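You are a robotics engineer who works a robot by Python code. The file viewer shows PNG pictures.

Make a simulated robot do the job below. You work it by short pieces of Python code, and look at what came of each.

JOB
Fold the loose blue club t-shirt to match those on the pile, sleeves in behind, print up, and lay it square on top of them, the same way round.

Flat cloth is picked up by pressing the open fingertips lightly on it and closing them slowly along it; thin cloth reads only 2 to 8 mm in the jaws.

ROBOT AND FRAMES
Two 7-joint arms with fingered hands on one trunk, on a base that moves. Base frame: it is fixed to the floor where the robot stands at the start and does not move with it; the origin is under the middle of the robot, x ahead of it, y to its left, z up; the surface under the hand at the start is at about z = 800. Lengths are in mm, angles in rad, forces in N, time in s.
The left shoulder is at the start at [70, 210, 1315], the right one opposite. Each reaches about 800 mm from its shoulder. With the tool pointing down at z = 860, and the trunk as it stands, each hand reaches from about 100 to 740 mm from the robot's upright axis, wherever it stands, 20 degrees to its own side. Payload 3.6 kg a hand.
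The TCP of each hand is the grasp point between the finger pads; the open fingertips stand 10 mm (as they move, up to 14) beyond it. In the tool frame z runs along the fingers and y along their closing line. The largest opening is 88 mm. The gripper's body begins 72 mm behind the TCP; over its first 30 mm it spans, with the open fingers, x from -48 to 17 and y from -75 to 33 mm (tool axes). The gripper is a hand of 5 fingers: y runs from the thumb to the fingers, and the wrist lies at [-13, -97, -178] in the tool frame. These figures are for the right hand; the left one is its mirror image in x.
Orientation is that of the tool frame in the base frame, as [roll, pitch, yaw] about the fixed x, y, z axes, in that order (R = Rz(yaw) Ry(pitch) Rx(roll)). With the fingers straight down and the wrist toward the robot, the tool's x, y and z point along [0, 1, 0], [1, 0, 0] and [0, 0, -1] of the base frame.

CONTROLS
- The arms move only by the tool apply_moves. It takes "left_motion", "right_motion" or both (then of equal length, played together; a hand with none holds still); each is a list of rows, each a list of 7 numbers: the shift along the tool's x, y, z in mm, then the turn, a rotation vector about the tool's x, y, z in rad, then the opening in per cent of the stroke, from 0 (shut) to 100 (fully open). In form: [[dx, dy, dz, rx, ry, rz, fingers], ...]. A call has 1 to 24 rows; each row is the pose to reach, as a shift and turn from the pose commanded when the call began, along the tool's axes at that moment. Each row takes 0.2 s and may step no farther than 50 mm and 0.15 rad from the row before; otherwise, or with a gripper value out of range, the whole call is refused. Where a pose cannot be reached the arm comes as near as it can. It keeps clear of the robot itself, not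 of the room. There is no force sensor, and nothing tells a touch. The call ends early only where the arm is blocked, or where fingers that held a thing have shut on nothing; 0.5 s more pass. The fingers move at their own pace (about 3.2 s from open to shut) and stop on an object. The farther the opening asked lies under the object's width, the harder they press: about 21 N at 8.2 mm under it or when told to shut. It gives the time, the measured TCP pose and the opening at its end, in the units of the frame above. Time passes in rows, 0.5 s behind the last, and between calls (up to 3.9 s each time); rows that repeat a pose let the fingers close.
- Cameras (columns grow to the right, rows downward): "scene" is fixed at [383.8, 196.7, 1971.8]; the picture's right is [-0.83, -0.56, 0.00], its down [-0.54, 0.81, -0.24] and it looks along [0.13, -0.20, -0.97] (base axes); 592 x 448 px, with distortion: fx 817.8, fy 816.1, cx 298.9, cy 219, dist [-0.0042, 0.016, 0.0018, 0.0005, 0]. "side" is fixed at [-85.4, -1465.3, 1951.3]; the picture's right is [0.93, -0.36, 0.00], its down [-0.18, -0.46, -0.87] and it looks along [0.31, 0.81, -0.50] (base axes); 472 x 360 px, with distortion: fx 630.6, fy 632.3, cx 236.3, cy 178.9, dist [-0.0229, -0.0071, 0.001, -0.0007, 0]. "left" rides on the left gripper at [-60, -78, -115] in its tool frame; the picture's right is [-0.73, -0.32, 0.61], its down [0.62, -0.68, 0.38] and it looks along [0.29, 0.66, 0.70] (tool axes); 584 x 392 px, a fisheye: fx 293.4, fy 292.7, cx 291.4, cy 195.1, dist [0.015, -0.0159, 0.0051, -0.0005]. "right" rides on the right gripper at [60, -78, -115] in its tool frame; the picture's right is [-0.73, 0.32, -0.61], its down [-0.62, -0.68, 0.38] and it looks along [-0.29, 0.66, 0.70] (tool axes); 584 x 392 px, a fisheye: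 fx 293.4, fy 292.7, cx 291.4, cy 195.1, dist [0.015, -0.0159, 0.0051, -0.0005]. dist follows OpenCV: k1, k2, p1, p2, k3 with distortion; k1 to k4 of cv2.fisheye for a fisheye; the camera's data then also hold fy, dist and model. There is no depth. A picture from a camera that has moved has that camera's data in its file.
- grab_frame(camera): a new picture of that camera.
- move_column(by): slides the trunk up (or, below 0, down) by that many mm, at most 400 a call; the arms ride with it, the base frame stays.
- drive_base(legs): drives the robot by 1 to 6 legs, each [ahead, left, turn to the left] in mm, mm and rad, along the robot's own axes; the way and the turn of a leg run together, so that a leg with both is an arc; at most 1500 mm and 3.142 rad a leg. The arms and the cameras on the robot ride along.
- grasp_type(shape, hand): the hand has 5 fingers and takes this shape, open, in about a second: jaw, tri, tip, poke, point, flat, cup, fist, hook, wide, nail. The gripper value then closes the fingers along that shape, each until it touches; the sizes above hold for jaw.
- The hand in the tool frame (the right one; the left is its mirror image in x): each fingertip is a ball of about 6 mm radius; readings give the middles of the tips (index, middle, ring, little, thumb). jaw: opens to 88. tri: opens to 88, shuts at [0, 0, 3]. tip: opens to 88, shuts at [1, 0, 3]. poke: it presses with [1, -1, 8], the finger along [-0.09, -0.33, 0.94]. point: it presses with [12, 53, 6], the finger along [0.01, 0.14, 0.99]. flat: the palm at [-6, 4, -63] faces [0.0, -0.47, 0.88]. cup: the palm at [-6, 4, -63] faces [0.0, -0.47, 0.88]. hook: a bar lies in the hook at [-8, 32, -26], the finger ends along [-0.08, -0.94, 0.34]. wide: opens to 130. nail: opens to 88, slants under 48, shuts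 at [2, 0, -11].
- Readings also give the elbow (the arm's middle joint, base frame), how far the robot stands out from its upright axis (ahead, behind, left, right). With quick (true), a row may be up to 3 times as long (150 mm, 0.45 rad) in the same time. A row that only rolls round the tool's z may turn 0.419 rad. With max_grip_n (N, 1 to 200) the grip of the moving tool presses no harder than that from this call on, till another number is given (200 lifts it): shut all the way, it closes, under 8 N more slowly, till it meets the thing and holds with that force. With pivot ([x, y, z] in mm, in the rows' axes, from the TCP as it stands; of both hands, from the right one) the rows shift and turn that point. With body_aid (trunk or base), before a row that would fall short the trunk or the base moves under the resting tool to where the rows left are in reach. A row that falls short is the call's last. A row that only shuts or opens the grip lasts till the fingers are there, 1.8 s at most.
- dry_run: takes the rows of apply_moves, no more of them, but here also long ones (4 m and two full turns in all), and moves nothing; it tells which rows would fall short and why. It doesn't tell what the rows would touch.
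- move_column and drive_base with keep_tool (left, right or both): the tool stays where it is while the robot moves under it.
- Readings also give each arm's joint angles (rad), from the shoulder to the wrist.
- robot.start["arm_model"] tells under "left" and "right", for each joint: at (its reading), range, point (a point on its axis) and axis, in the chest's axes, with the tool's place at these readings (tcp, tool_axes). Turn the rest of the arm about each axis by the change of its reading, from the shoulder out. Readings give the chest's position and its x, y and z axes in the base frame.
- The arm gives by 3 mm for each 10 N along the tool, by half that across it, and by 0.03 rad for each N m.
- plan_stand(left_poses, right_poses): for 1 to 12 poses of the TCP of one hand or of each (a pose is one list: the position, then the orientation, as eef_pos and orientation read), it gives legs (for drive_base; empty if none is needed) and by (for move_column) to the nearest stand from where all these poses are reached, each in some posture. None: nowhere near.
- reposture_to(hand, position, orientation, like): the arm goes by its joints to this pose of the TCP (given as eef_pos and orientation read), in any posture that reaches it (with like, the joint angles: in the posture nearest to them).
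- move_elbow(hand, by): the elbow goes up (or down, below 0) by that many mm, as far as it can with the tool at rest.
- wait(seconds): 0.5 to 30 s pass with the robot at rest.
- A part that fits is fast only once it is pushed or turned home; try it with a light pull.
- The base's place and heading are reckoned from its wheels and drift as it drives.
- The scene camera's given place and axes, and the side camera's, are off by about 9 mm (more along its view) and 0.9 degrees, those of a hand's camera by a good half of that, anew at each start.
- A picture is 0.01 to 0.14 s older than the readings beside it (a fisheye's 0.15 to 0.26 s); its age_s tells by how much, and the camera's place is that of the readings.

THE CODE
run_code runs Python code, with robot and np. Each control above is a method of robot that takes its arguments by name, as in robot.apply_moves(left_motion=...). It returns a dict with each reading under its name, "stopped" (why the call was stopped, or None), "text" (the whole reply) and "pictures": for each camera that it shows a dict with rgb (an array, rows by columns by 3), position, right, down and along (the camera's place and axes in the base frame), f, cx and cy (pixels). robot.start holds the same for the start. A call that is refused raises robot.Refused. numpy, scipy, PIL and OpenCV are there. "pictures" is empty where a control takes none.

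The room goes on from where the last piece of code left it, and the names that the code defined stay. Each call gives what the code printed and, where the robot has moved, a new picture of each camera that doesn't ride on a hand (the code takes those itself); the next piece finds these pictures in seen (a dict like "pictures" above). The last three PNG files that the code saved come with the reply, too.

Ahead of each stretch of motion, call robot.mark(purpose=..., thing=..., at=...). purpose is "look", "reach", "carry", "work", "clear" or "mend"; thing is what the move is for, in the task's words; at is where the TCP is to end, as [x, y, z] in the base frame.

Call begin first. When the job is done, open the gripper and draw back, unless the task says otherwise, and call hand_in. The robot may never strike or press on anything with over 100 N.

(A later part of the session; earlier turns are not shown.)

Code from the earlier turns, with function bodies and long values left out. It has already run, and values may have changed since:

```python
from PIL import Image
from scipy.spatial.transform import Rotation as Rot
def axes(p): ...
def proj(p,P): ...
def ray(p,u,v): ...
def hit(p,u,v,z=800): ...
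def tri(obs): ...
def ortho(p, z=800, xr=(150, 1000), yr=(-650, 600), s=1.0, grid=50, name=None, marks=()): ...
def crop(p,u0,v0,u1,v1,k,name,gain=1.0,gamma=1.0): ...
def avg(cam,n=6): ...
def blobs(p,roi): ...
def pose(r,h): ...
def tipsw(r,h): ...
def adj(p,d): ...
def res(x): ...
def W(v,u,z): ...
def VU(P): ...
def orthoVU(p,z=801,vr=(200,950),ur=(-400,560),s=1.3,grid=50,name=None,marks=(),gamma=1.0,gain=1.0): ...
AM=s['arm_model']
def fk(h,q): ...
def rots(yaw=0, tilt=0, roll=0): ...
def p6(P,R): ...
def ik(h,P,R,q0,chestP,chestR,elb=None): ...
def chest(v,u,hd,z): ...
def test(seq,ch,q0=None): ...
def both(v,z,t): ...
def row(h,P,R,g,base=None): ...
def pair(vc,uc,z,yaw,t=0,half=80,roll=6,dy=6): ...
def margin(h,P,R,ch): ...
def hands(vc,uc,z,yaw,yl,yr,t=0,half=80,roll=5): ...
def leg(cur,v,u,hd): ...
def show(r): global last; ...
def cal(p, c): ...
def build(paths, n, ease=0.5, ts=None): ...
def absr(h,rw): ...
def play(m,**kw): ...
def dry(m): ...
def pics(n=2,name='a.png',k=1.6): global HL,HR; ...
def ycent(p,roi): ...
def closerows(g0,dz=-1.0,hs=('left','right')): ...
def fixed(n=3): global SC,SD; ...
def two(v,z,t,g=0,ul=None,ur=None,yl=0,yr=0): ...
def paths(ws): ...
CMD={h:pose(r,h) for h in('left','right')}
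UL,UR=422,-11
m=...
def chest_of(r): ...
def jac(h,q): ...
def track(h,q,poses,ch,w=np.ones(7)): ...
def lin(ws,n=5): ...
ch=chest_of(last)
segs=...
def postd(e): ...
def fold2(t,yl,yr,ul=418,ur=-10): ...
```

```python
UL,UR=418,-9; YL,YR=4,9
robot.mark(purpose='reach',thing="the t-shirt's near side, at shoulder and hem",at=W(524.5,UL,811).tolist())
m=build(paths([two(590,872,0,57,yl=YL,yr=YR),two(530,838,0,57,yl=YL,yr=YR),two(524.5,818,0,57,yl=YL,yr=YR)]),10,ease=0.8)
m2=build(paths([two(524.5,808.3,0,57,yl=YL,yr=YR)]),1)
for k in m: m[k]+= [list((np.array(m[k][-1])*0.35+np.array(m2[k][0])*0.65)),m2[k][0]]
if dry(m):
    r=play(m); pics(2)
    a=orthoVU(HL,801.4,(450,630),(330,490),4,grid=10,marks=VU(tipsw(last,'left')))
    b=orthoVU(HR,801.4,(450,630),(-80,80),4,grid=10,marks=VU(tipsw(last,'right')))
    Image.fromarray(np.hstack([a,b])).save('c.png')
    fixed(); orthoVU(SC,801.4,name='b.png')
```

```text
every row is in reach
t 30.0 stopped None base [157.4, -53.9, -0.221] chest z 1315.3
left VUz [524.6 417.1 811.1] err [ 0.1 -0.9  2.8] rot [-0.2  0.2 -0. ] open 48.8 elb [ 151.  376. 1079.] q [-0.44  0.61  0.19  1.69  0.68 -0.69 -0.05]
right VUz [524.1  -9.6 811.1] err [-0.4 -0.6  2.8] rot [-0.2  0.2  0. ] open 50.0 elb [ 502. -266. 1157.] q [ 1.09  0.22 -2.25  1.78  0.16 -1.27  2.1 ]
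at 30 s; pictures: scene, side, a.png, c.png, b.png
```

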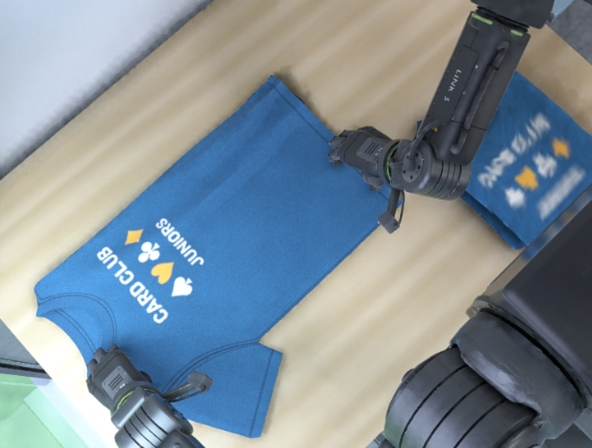

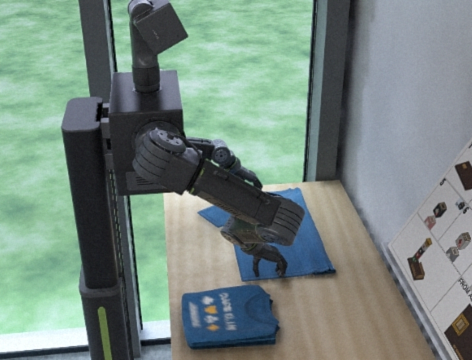

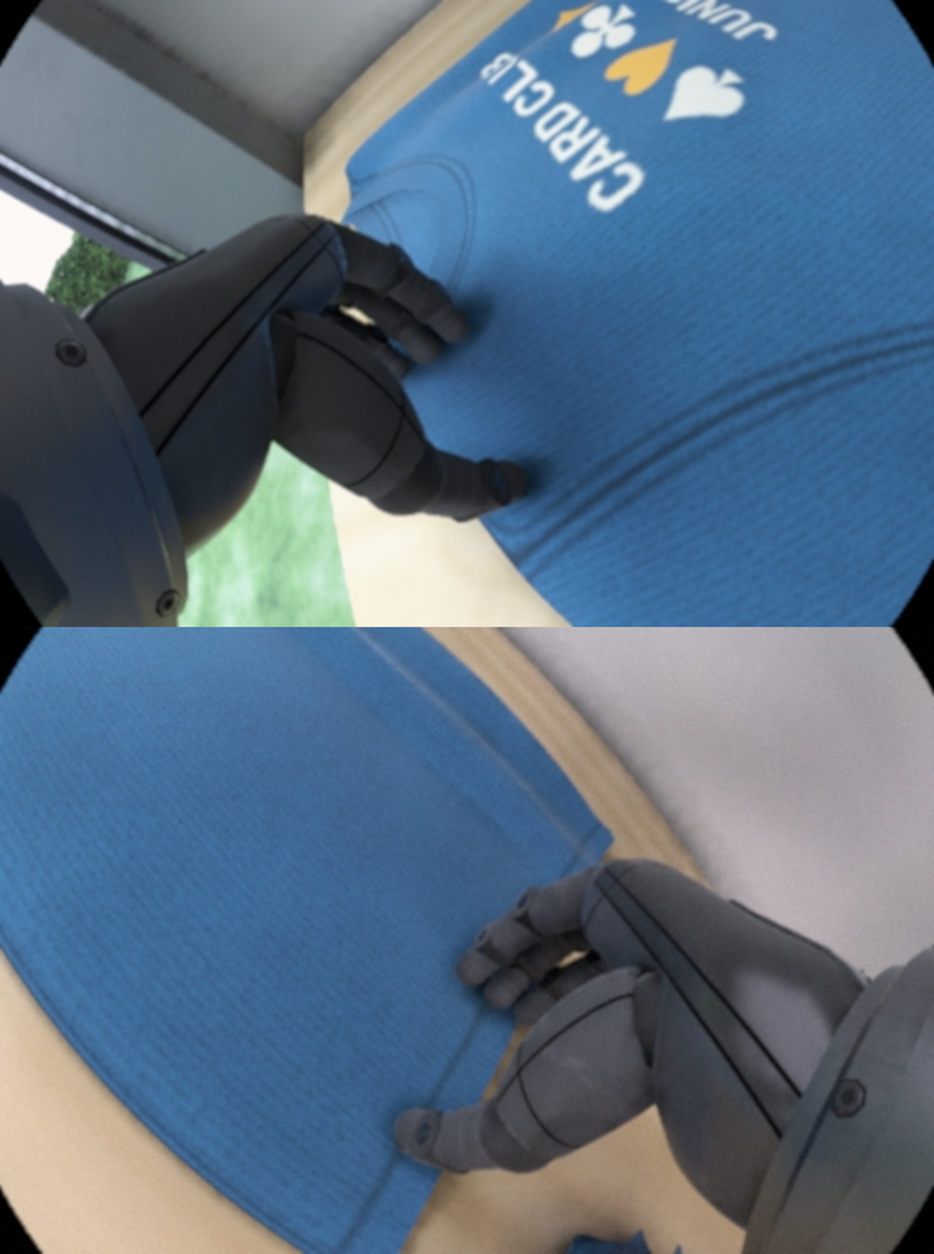

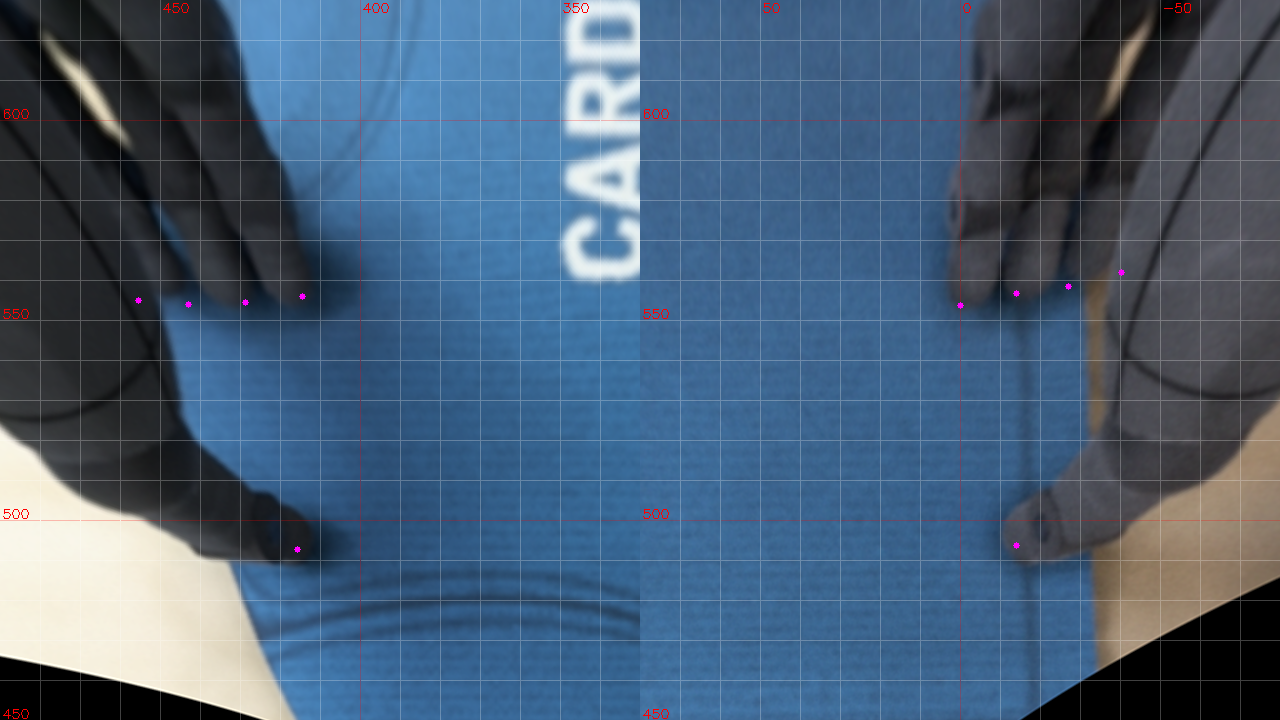

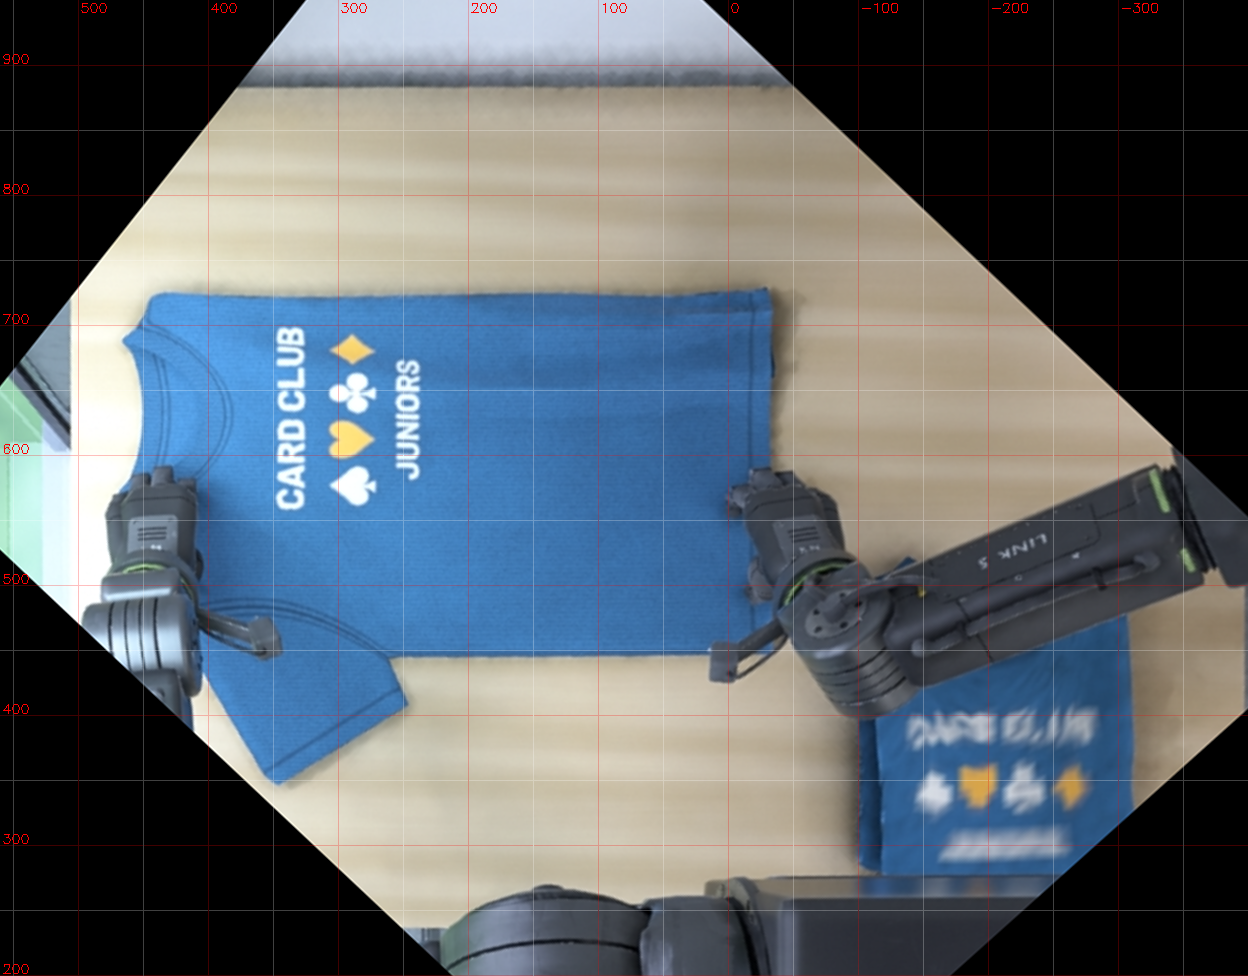

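```python
robot.mark(purpose='work',thing="pinch the t-shirt's near side",at=W(543,UL,811).tolist())
gs=[51,45,39,33,27,21,15,0,0]; vs=[2.5,5,7.5,10.5,13,16,18,19,19]
m={h+'_motion':[row(h,W(524.5+dv,u,808.3+min(1,(i+1)/4)*0.8),rots(y),g) for i,(g,dv) in enumerate(zip(gs,vs))] for h,u,y in (('left',UL,YL),('right',UR,YR))}
r=play(m); print(r['left_fingertips'],r['right_fingertips']); pics(2)
fixed(); orthoVU(SC,801.4,name='b.png')
```

```text
t 32.6 stopped None base [157.4, -53.9, -0.221] chest z 1315.1
left VUz [543.8 417.3 810.8] err [ 0.3 -0.7  1.7] rot [-0.1  0.2 -0. ] open 8.9 elb [ 169.  376. 1074.] q [-0.37  0.61  0.16  1.65  0.67 -0.71 -0.05]
right VUz [542.8  -9.3 810.9] err [-0.7 -0.3  1.8] rot [-0.2  0.2 -0. ] open 7.8 elb [ 505. -267. 1161.] q [ 1.1   0.23 -2.23  1.74  0.18 -1.22  2.07]
[[-5.0, 8.2, 2.7], [8.6, 9.0, 2.3], [23.8, 6.7, 0.2], [36.1, 8.0, -9.1], [-1.4, -1.7, -1.3]] [[5.4, 9.4, 2.5], [-9.4, 8.5, 1.3], [-23.1, 5.3, 0.8], [-36.0, 7.6, -10.1], [2.2, -4.1, 0.1]]
at 33 s; pictures: scene, side, a.png, b.png
```

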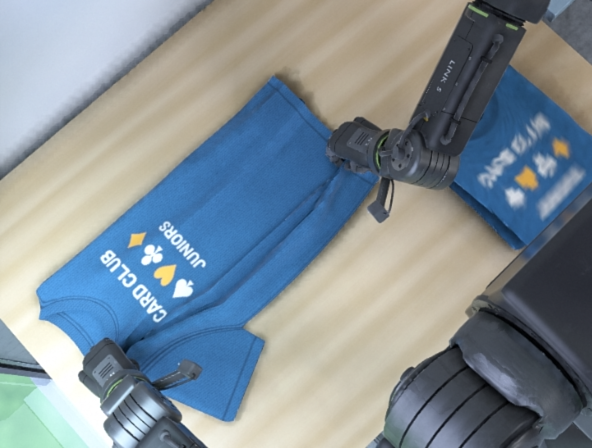

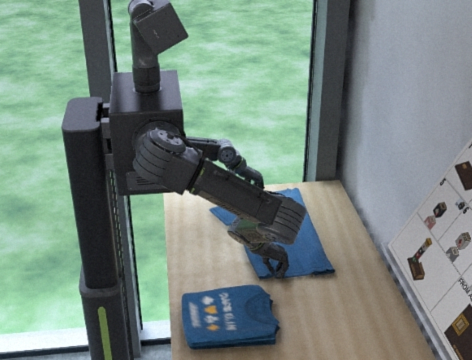

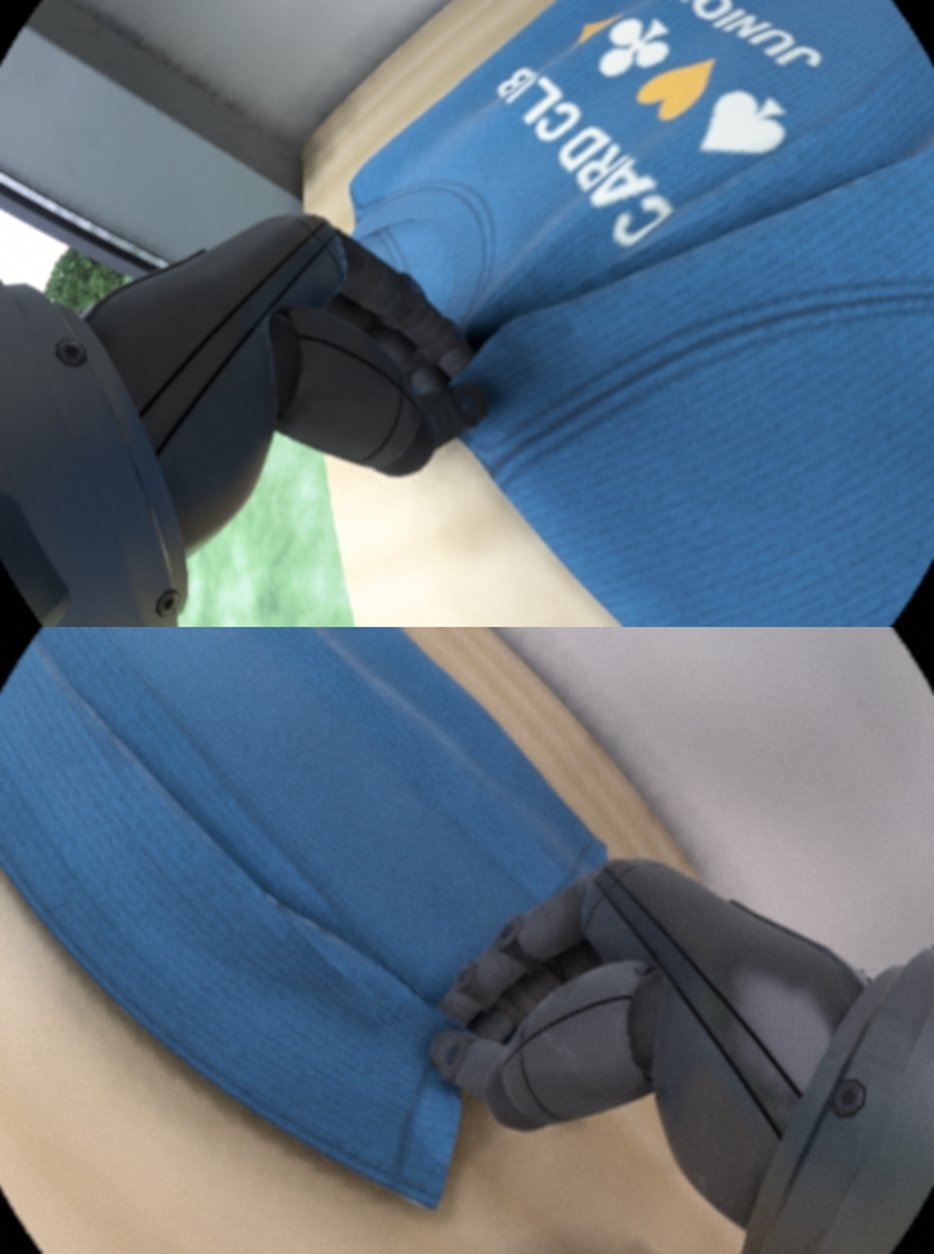

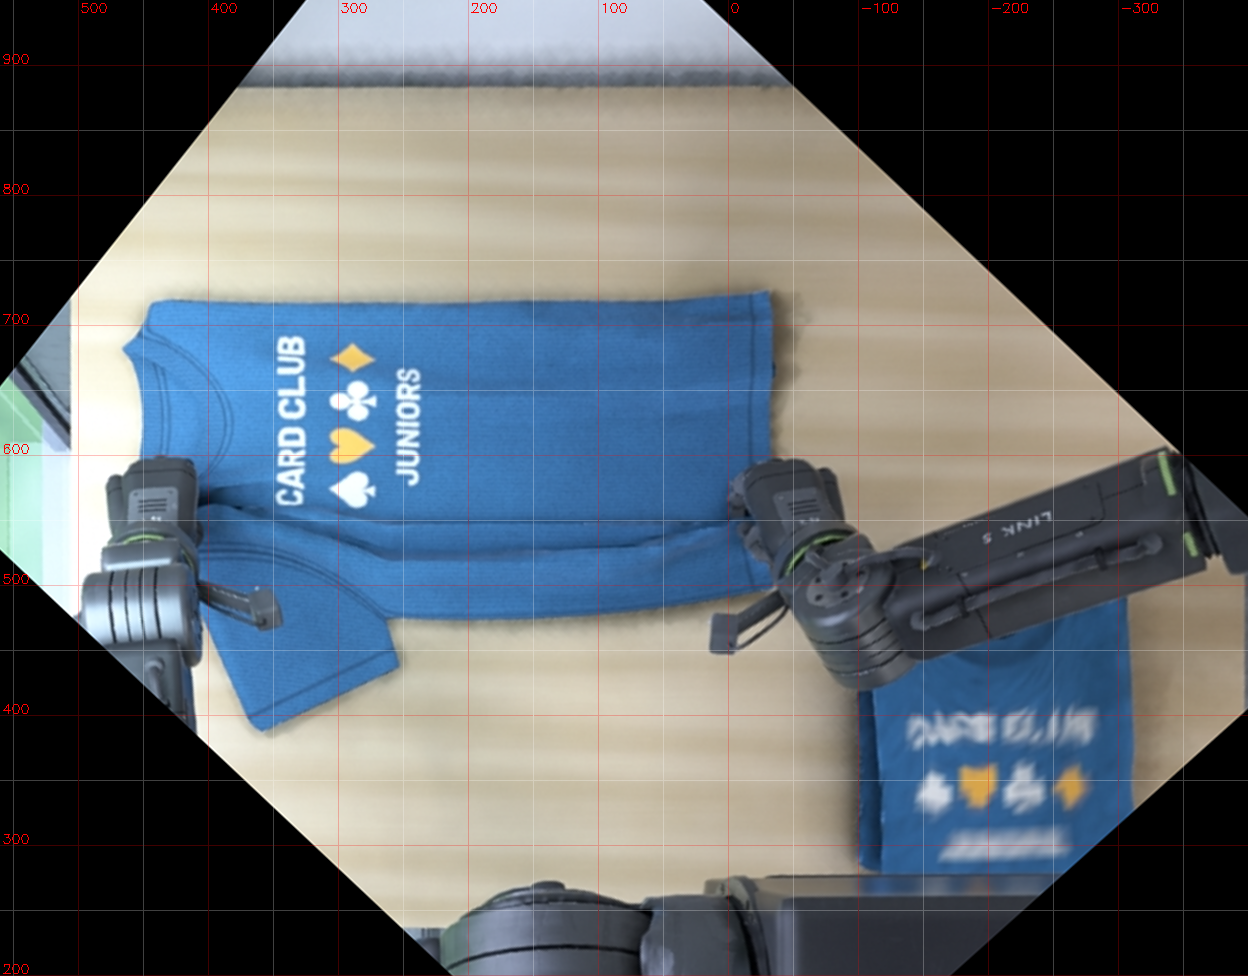

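```python
UL,UR=419,-10
k=dict(yl=YL,yr=YR)
m=build(paths([two(549,850,1,**k),two(586,919,5,**k),two(650,964,10,**k),two(728,982,16,**k)]),16,ease=0.7)
if dry(m):
    robot.mark(purpose='work',thing="fold the t-shirt's near side and sleeve in behind",at=W(728,UL,982).tolist())
    r=play(m); pics(2)
    fixed(); crop(SD,190,140,360,310,6.5,'c.png',1.2,0.8); orthoVU(SC,801.4,name='b.png',gamma=0.8)
```

```text
every row is in reach
t 36.7 stopped None base [157.4, -53.9, -0.221] chest z 1315.3
left VUz [728.5 418.4 981.8] err [ 0.5 -0.6 -0.2] rot [0.2 0.1 0.1] open 4.1 elb [ 295.  394. 1087.] q [ 0.14  0.69  0.06  1.62  0.64 -0.87  0.06]
right VUz [727.9 -11.2 981.9] err [-0.1 -1.2 -0.1] rot [-0.1  0.1 -0.2] open 0.0 elb [ 537. -297. 1274.] q [ 1.48  0.33 -2.08  1.74  0.31 -1.09  1.88]
at 38 s; pictures: scene, side, a.png, c.png, b.png
```

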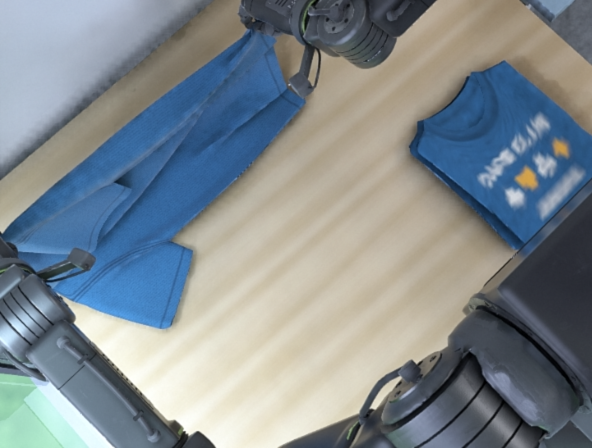

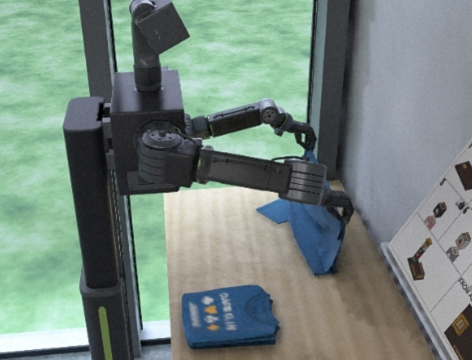

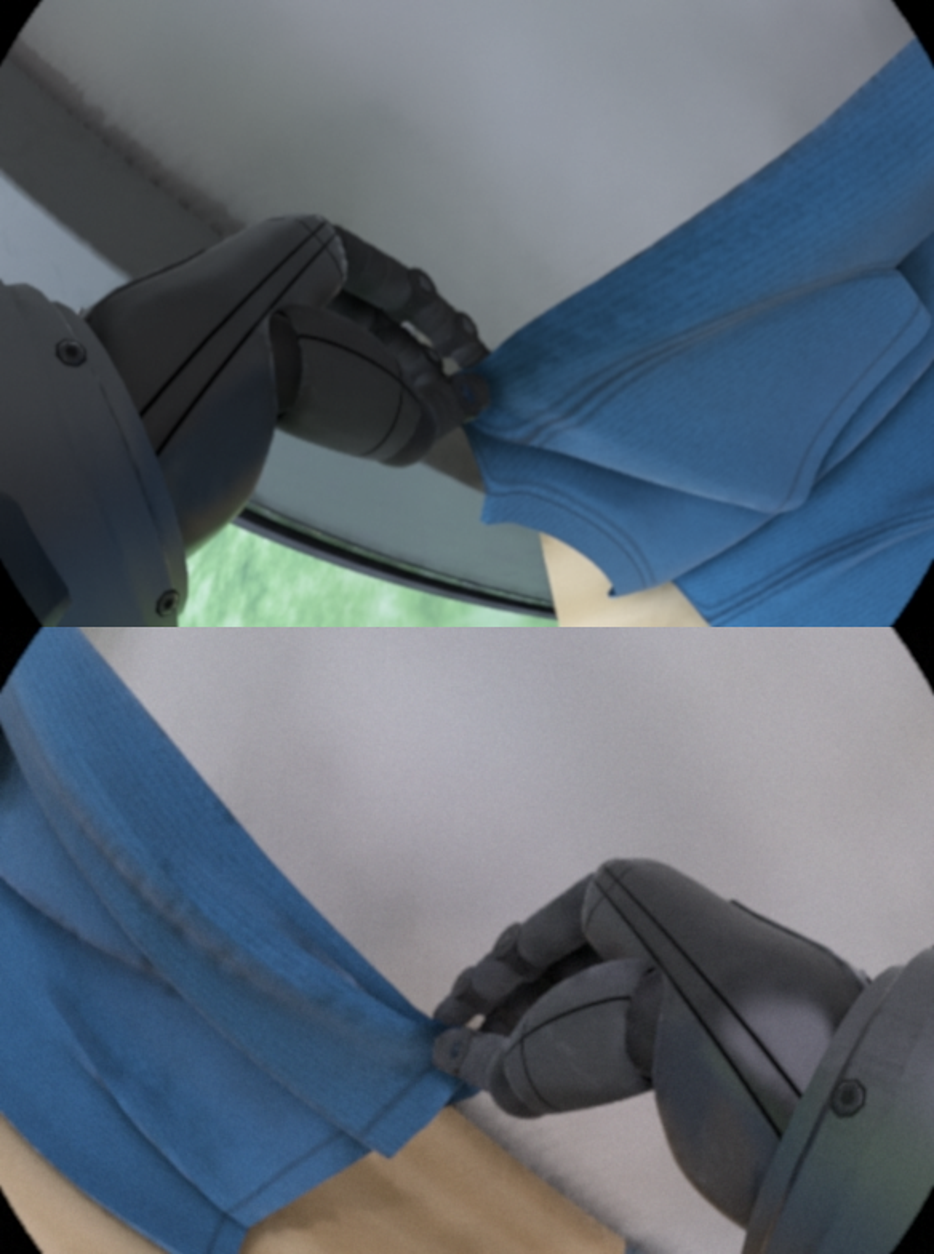

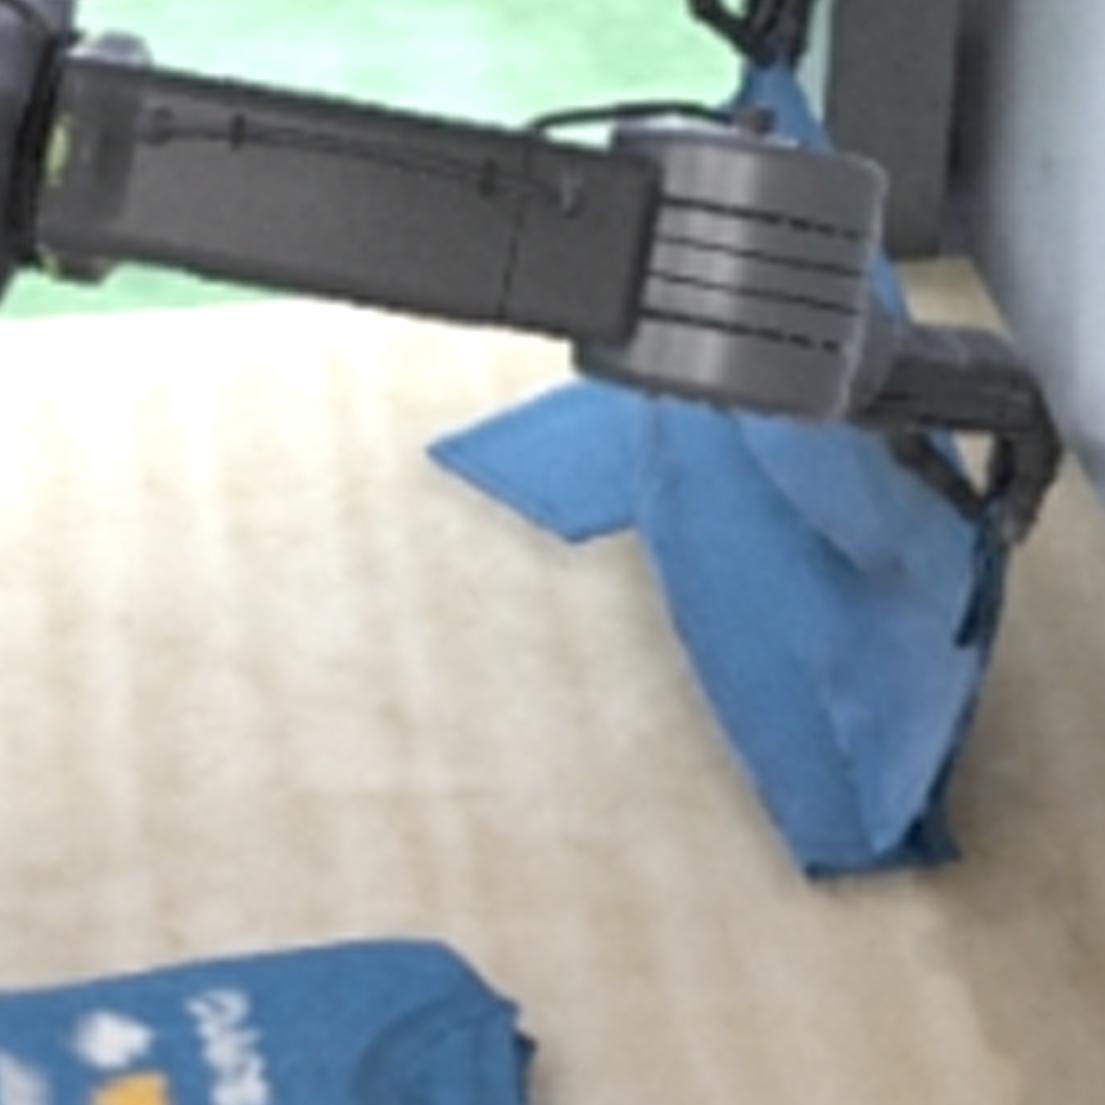

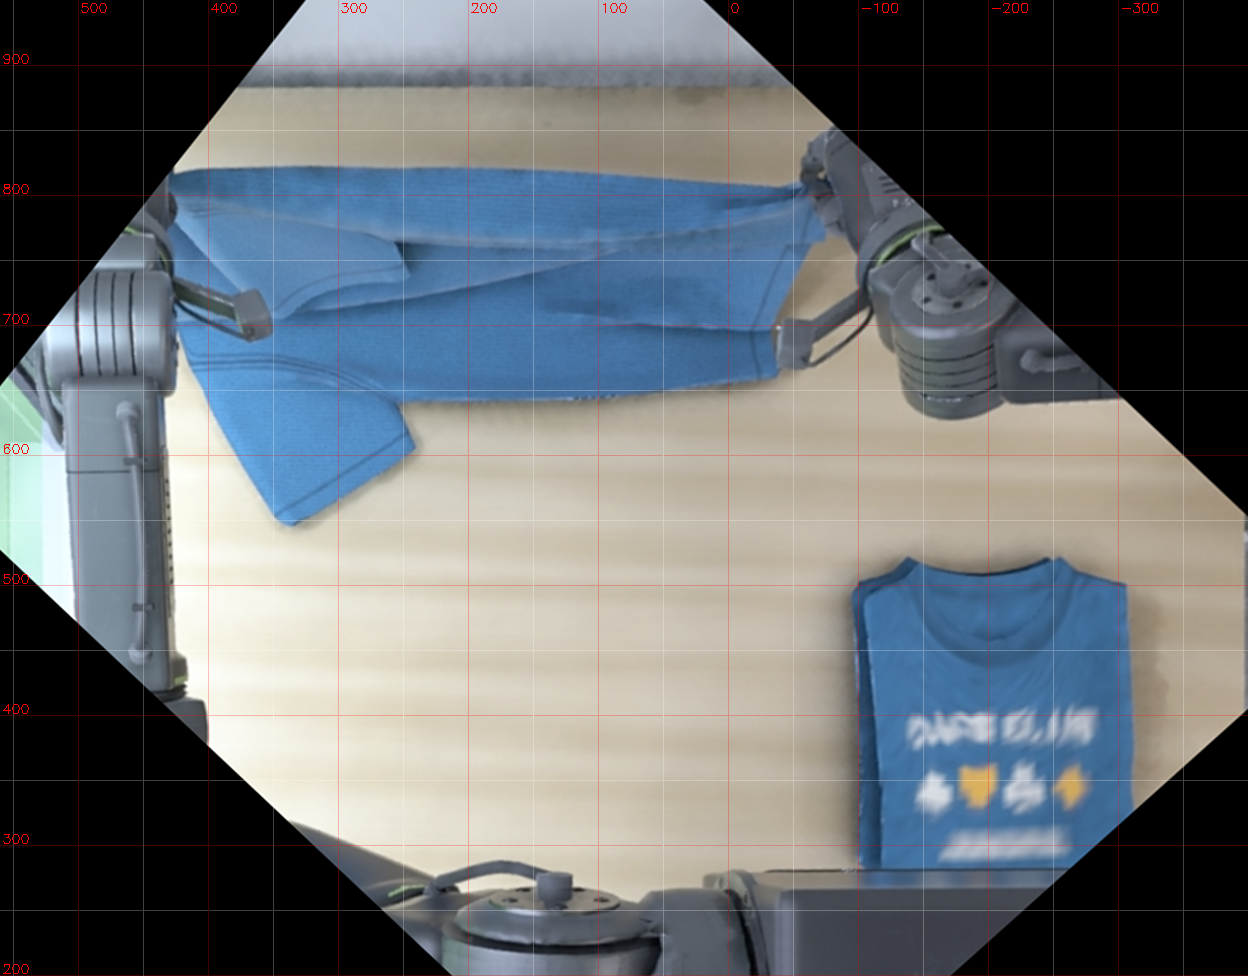

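```python
crop(SC,0,120,220,340,5,'b.png',1.2,0.8)
crop(HL,280,100,584,392,3.5,'a.png',1.4,0.8)
def fromortho(p,c,r,vr=(200,950),ur=(-400,560),s=1.3): return proj(p,W(vr[1]-r/s,ur[1]-c/s,801.4))
for nm,a,b in (('tip',(273,318),(790,512)),('low',(411,275),(930,320)),('pit',(396,242),(895,268))):
    uv=fromortho(SC,*a); X,e=tri([(SC,*uv),(HL,b[0]/1.6-.2,b[1]/1.6-.2)]); print(nm,uv.round(1),VU(X).round(1),e)
X,e=tri([(SD,190+965/6.5,140+645/6.5),(HR,390/1.6,(1158-627)/1.6)]);print('hem corner',VU(X).round(1),e)
print(last['left_fingertips'],last['right_fingertips'])
```

```text
tip [ 90.7 252.3] [697.5 350.8 819. ] [array([0. , 1.9]), array([ 0.7, -3.4])]
low [131.4 188.1] [716.9 245.5 857.5] [array([0.9, 0.7]), array([-1.4, -1.5])]
pit [114.4 181.3] [728.3 257.4 895.4] [array([0.2, 0.1]), array([-0.4, -0.2])]
hem corner [722.2 -34.7 921.4] [array([-0.6,  0.4]), array([ 1.7, -2.7])]
[[-7.7, 9.7, 4.1], [9.1, 5.4, 2.0], [22.6, 2.3, 0.6], [35.9, 4.2, -9.4], [-1.8, 0.0, -1.3]] [[5.5, 8.3, 3.8], [-9.7, 6.0, 2.6], [-22.9, -0.2, -0.1], [-35.8, 1.5, -9.6], [0.2, -1.5, 0.5]]
at 38 s; pictures: b.png, a.png
```

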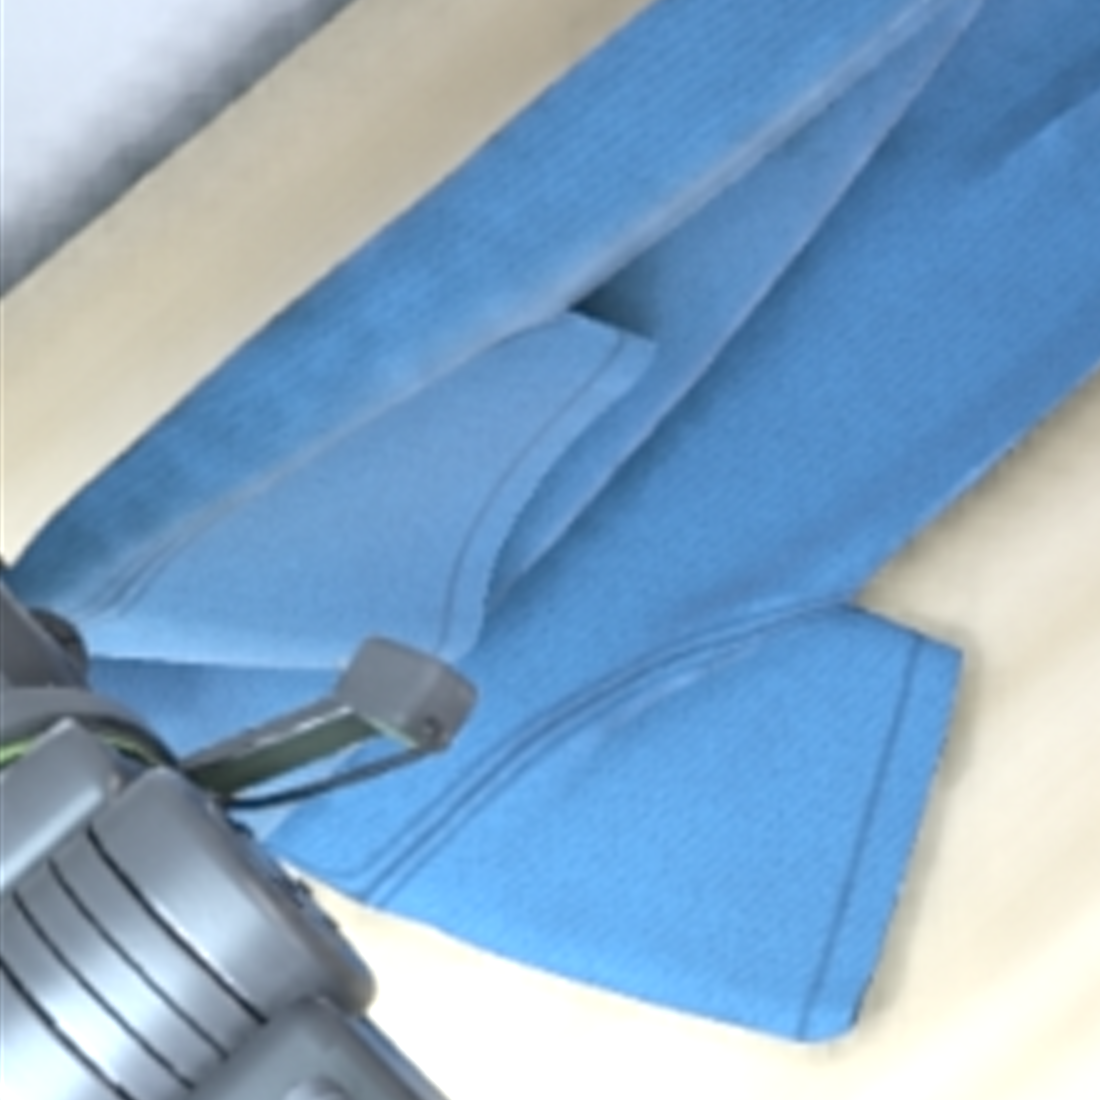

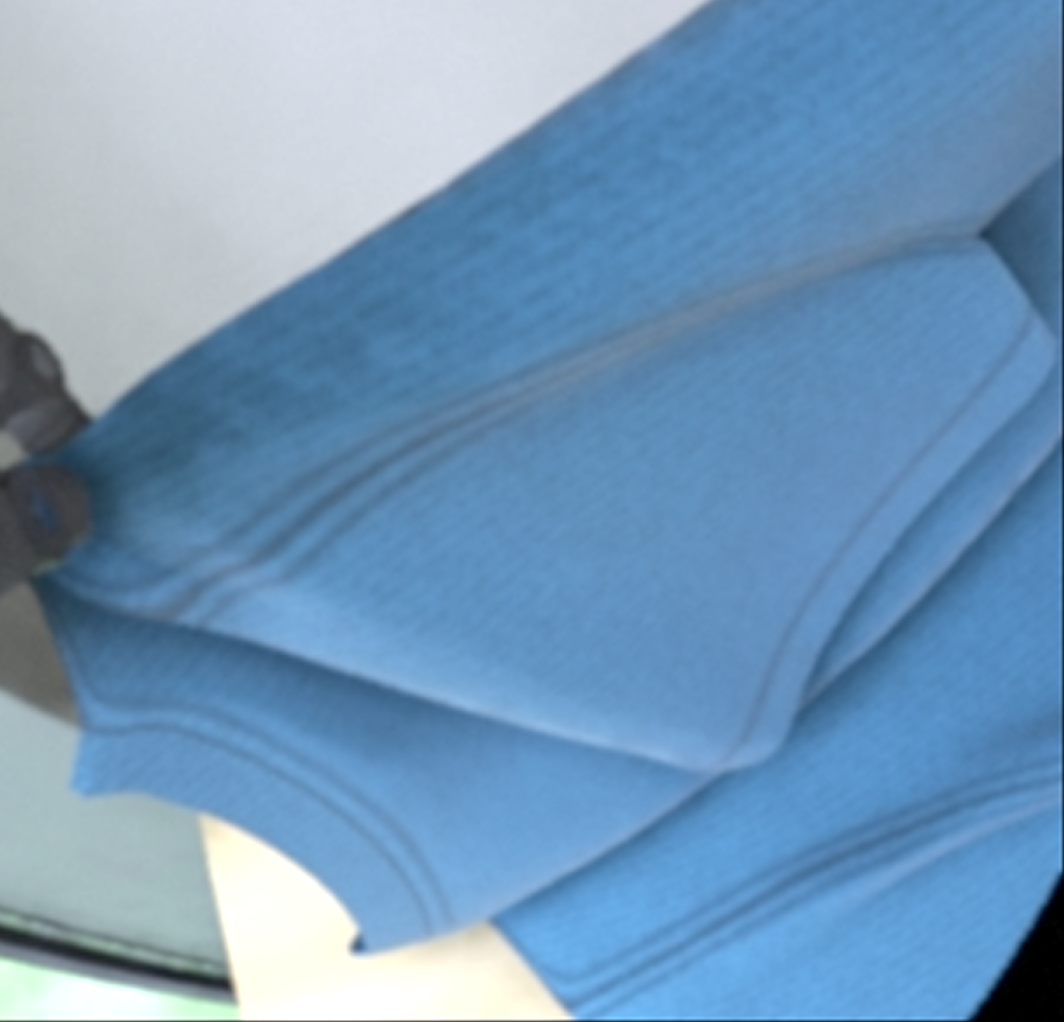

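```python
ws=[two(700,975,18,yl=4,yr=9),two(674,964,20,yl=4,yr=10),two(648,947,21,yl=4,yr=10),two(615,912,22,yl=4,yr=11),two(596,888,22,yl=4,yr=12)]
wf=[two(578,864,22,yl=4,yr=12),two(553,834,22,yl=4,yr=13),two(537,818,22,yl=4,yr=13),two(528,830,22,yl=4,yr=13),two(515,870,15,yl=4,yr=16)]
dry(build(paths(ws+wf),24,ease=0))
a=track('left',last['left_joint angles'],lin([CMD['left']]+[w[0] for w in ws+wf],3),ch); print('post',min(postd(x[1]) for x in a))
m=build(paths(ws),11,ease=0.5)
if dry(m):
    robot.mark(purpose='work',thing="fold the t-shirt's near side and sleeve in behind",at=W(537,UL,818).tolist())
    r=play(m); pics(2)
    fixed(); crop(SD,190,140,360,310,6.5,'c.png',1.2,0.8); orthoVU(SC,801.4,name='b.png',gamma=0.8)
```

```text
every row is in reach
post 134.13274171397765
every row is in reach
t 40.3 stopped None base [157.4, -53.9, -0.221] chest z 1315.0
left VUz [596.4 418.1 887.7] err [ 0.4 -0.9 -0.3] rot [ 0.1  0.2 -0. ] open 4.1 elb [ 154.  376. 1078.] q [-0.43  0.61  0.24  1.78  0.68 -0.41 -0.04]
right VUz [595.8 -10.9 888.3] err [-0.2 -0.9  0.3] rot [0.  0.2 0.2] open 0.0 elb [ 487. -313. 1152.] q [ 1.03  0.39 -2.07  1.89 -0.25 -1.4   1.95]
at 41 s; pictures: scene, side, a.png, c.png, b.png
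```

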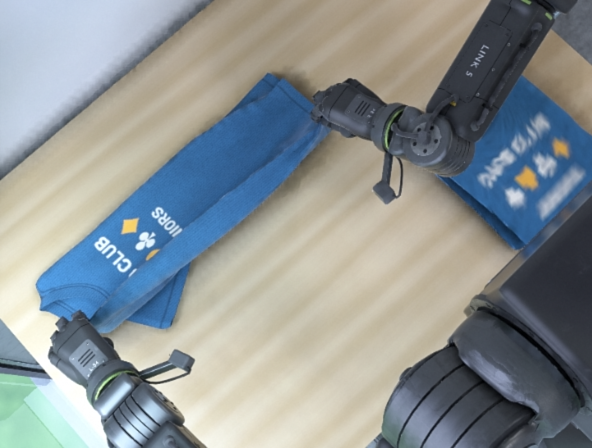

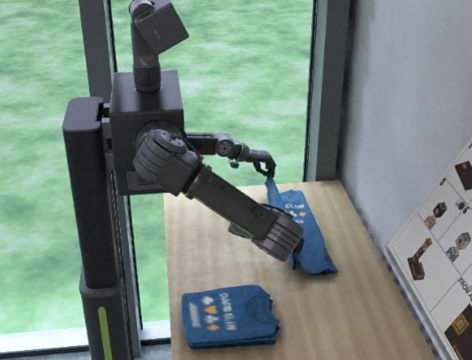

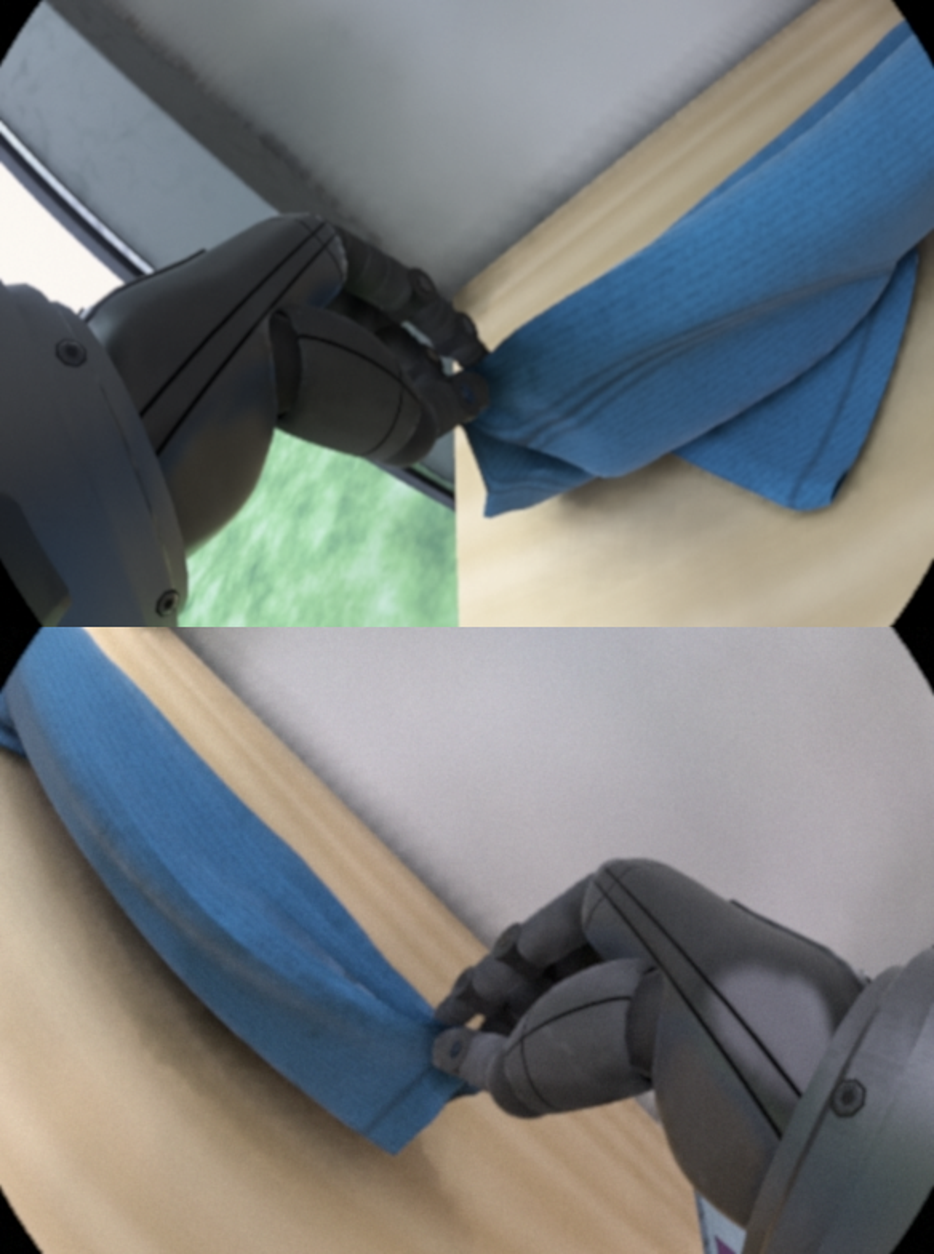

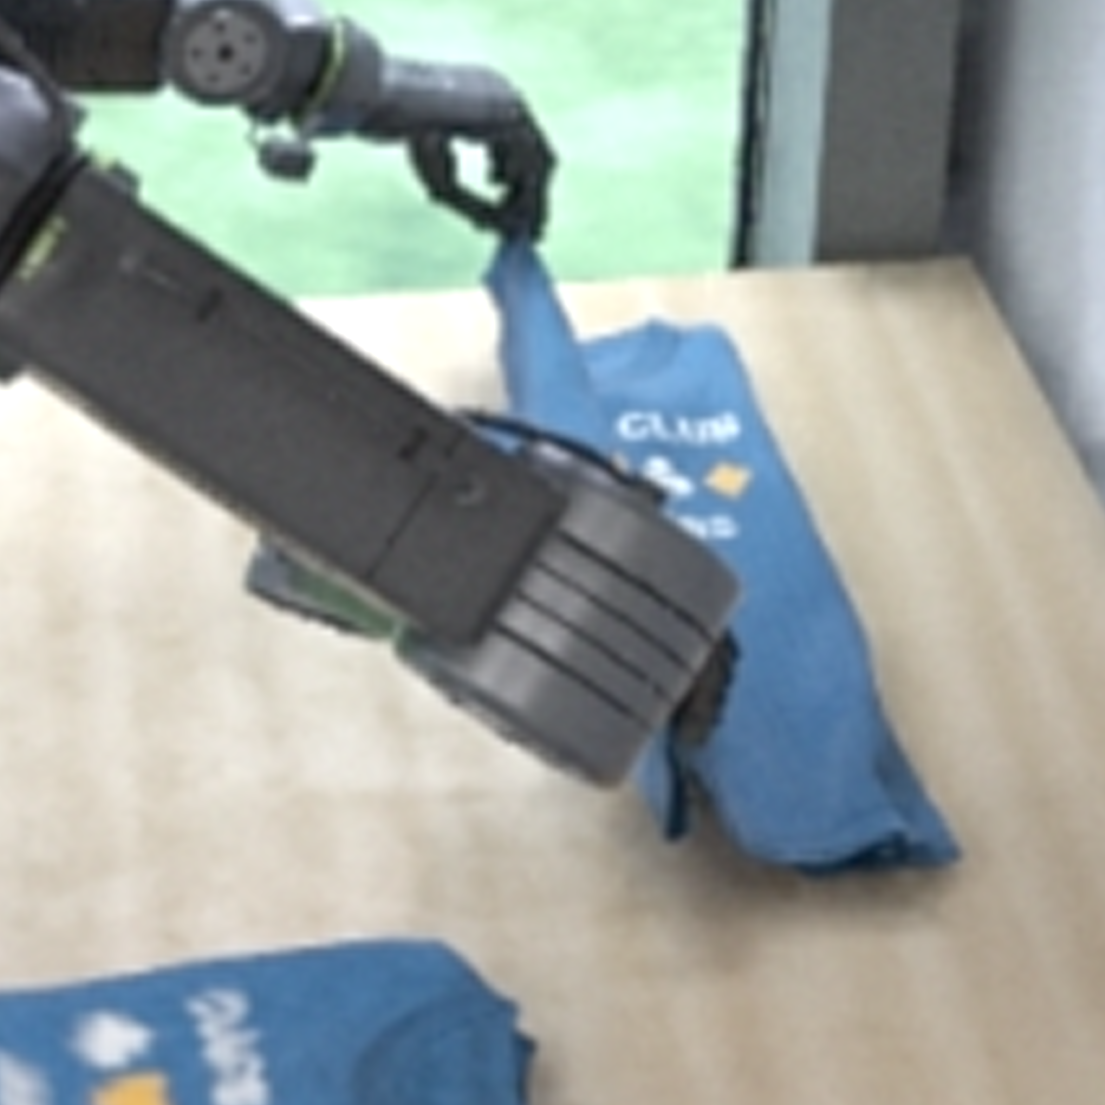

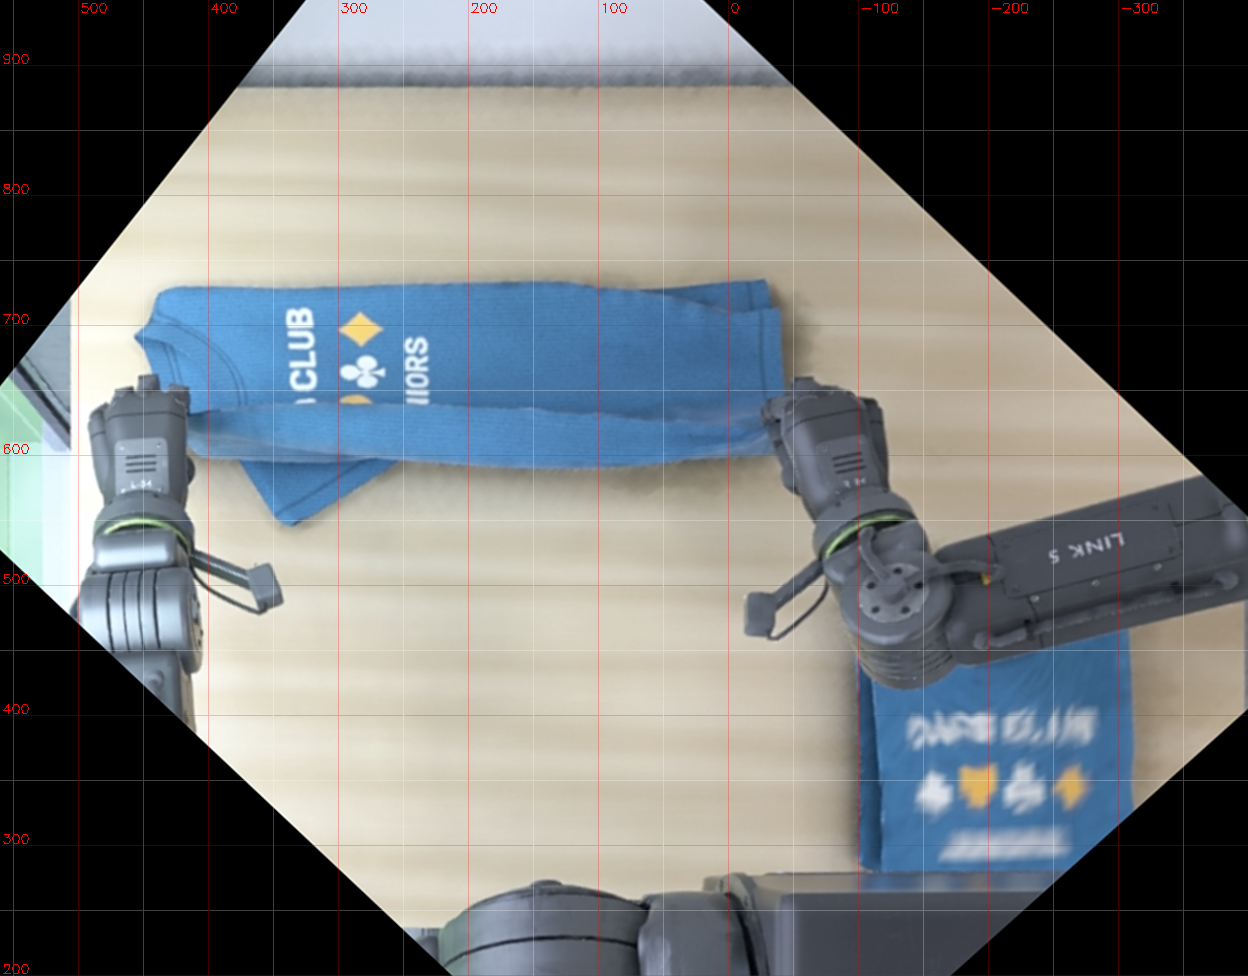

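```python
m=build(paths([two(587,867,22,yl=4,yr=12),two(563,839,22,yl=4,yr=13),two(537,818,22,yl=4,yr=13)]),7,ease=0.6)
if dry(m):
    r=play(m); pics(2)
    fixed(); crop(SD,190,140,360,310,6.5,'c.png',1.2,0.8); orthoVU(SC,801.4,name='b.png',gamma=0.8)
```

```text
every row is in reach
t 42.6 stopped None base [157.4, -53.9, -0.221] chest z 1315.0
left VUz [536.8 418.6 818.2] err [-0.2 -0.4  0.2] rot [ 0.1  0.2 -0. ] open 4.1 elb [ 127.  379. 1092.] q [-0.56  0.63  0.12  1.63  0.76 -0.1  -0.1 ]
right VUz [536.9 -10.2 818.3] err [-0.1 -0.2  0.3] rot [-0.1  0.3  0.3] open 0.0 elb [ 391. -327. 1066.] q [ 0.56  0.44 -1.79  1.75 -0.61 -1.27  1.79]
at 43 s; pictures: scene, side, a.png, c.png, b.png
```

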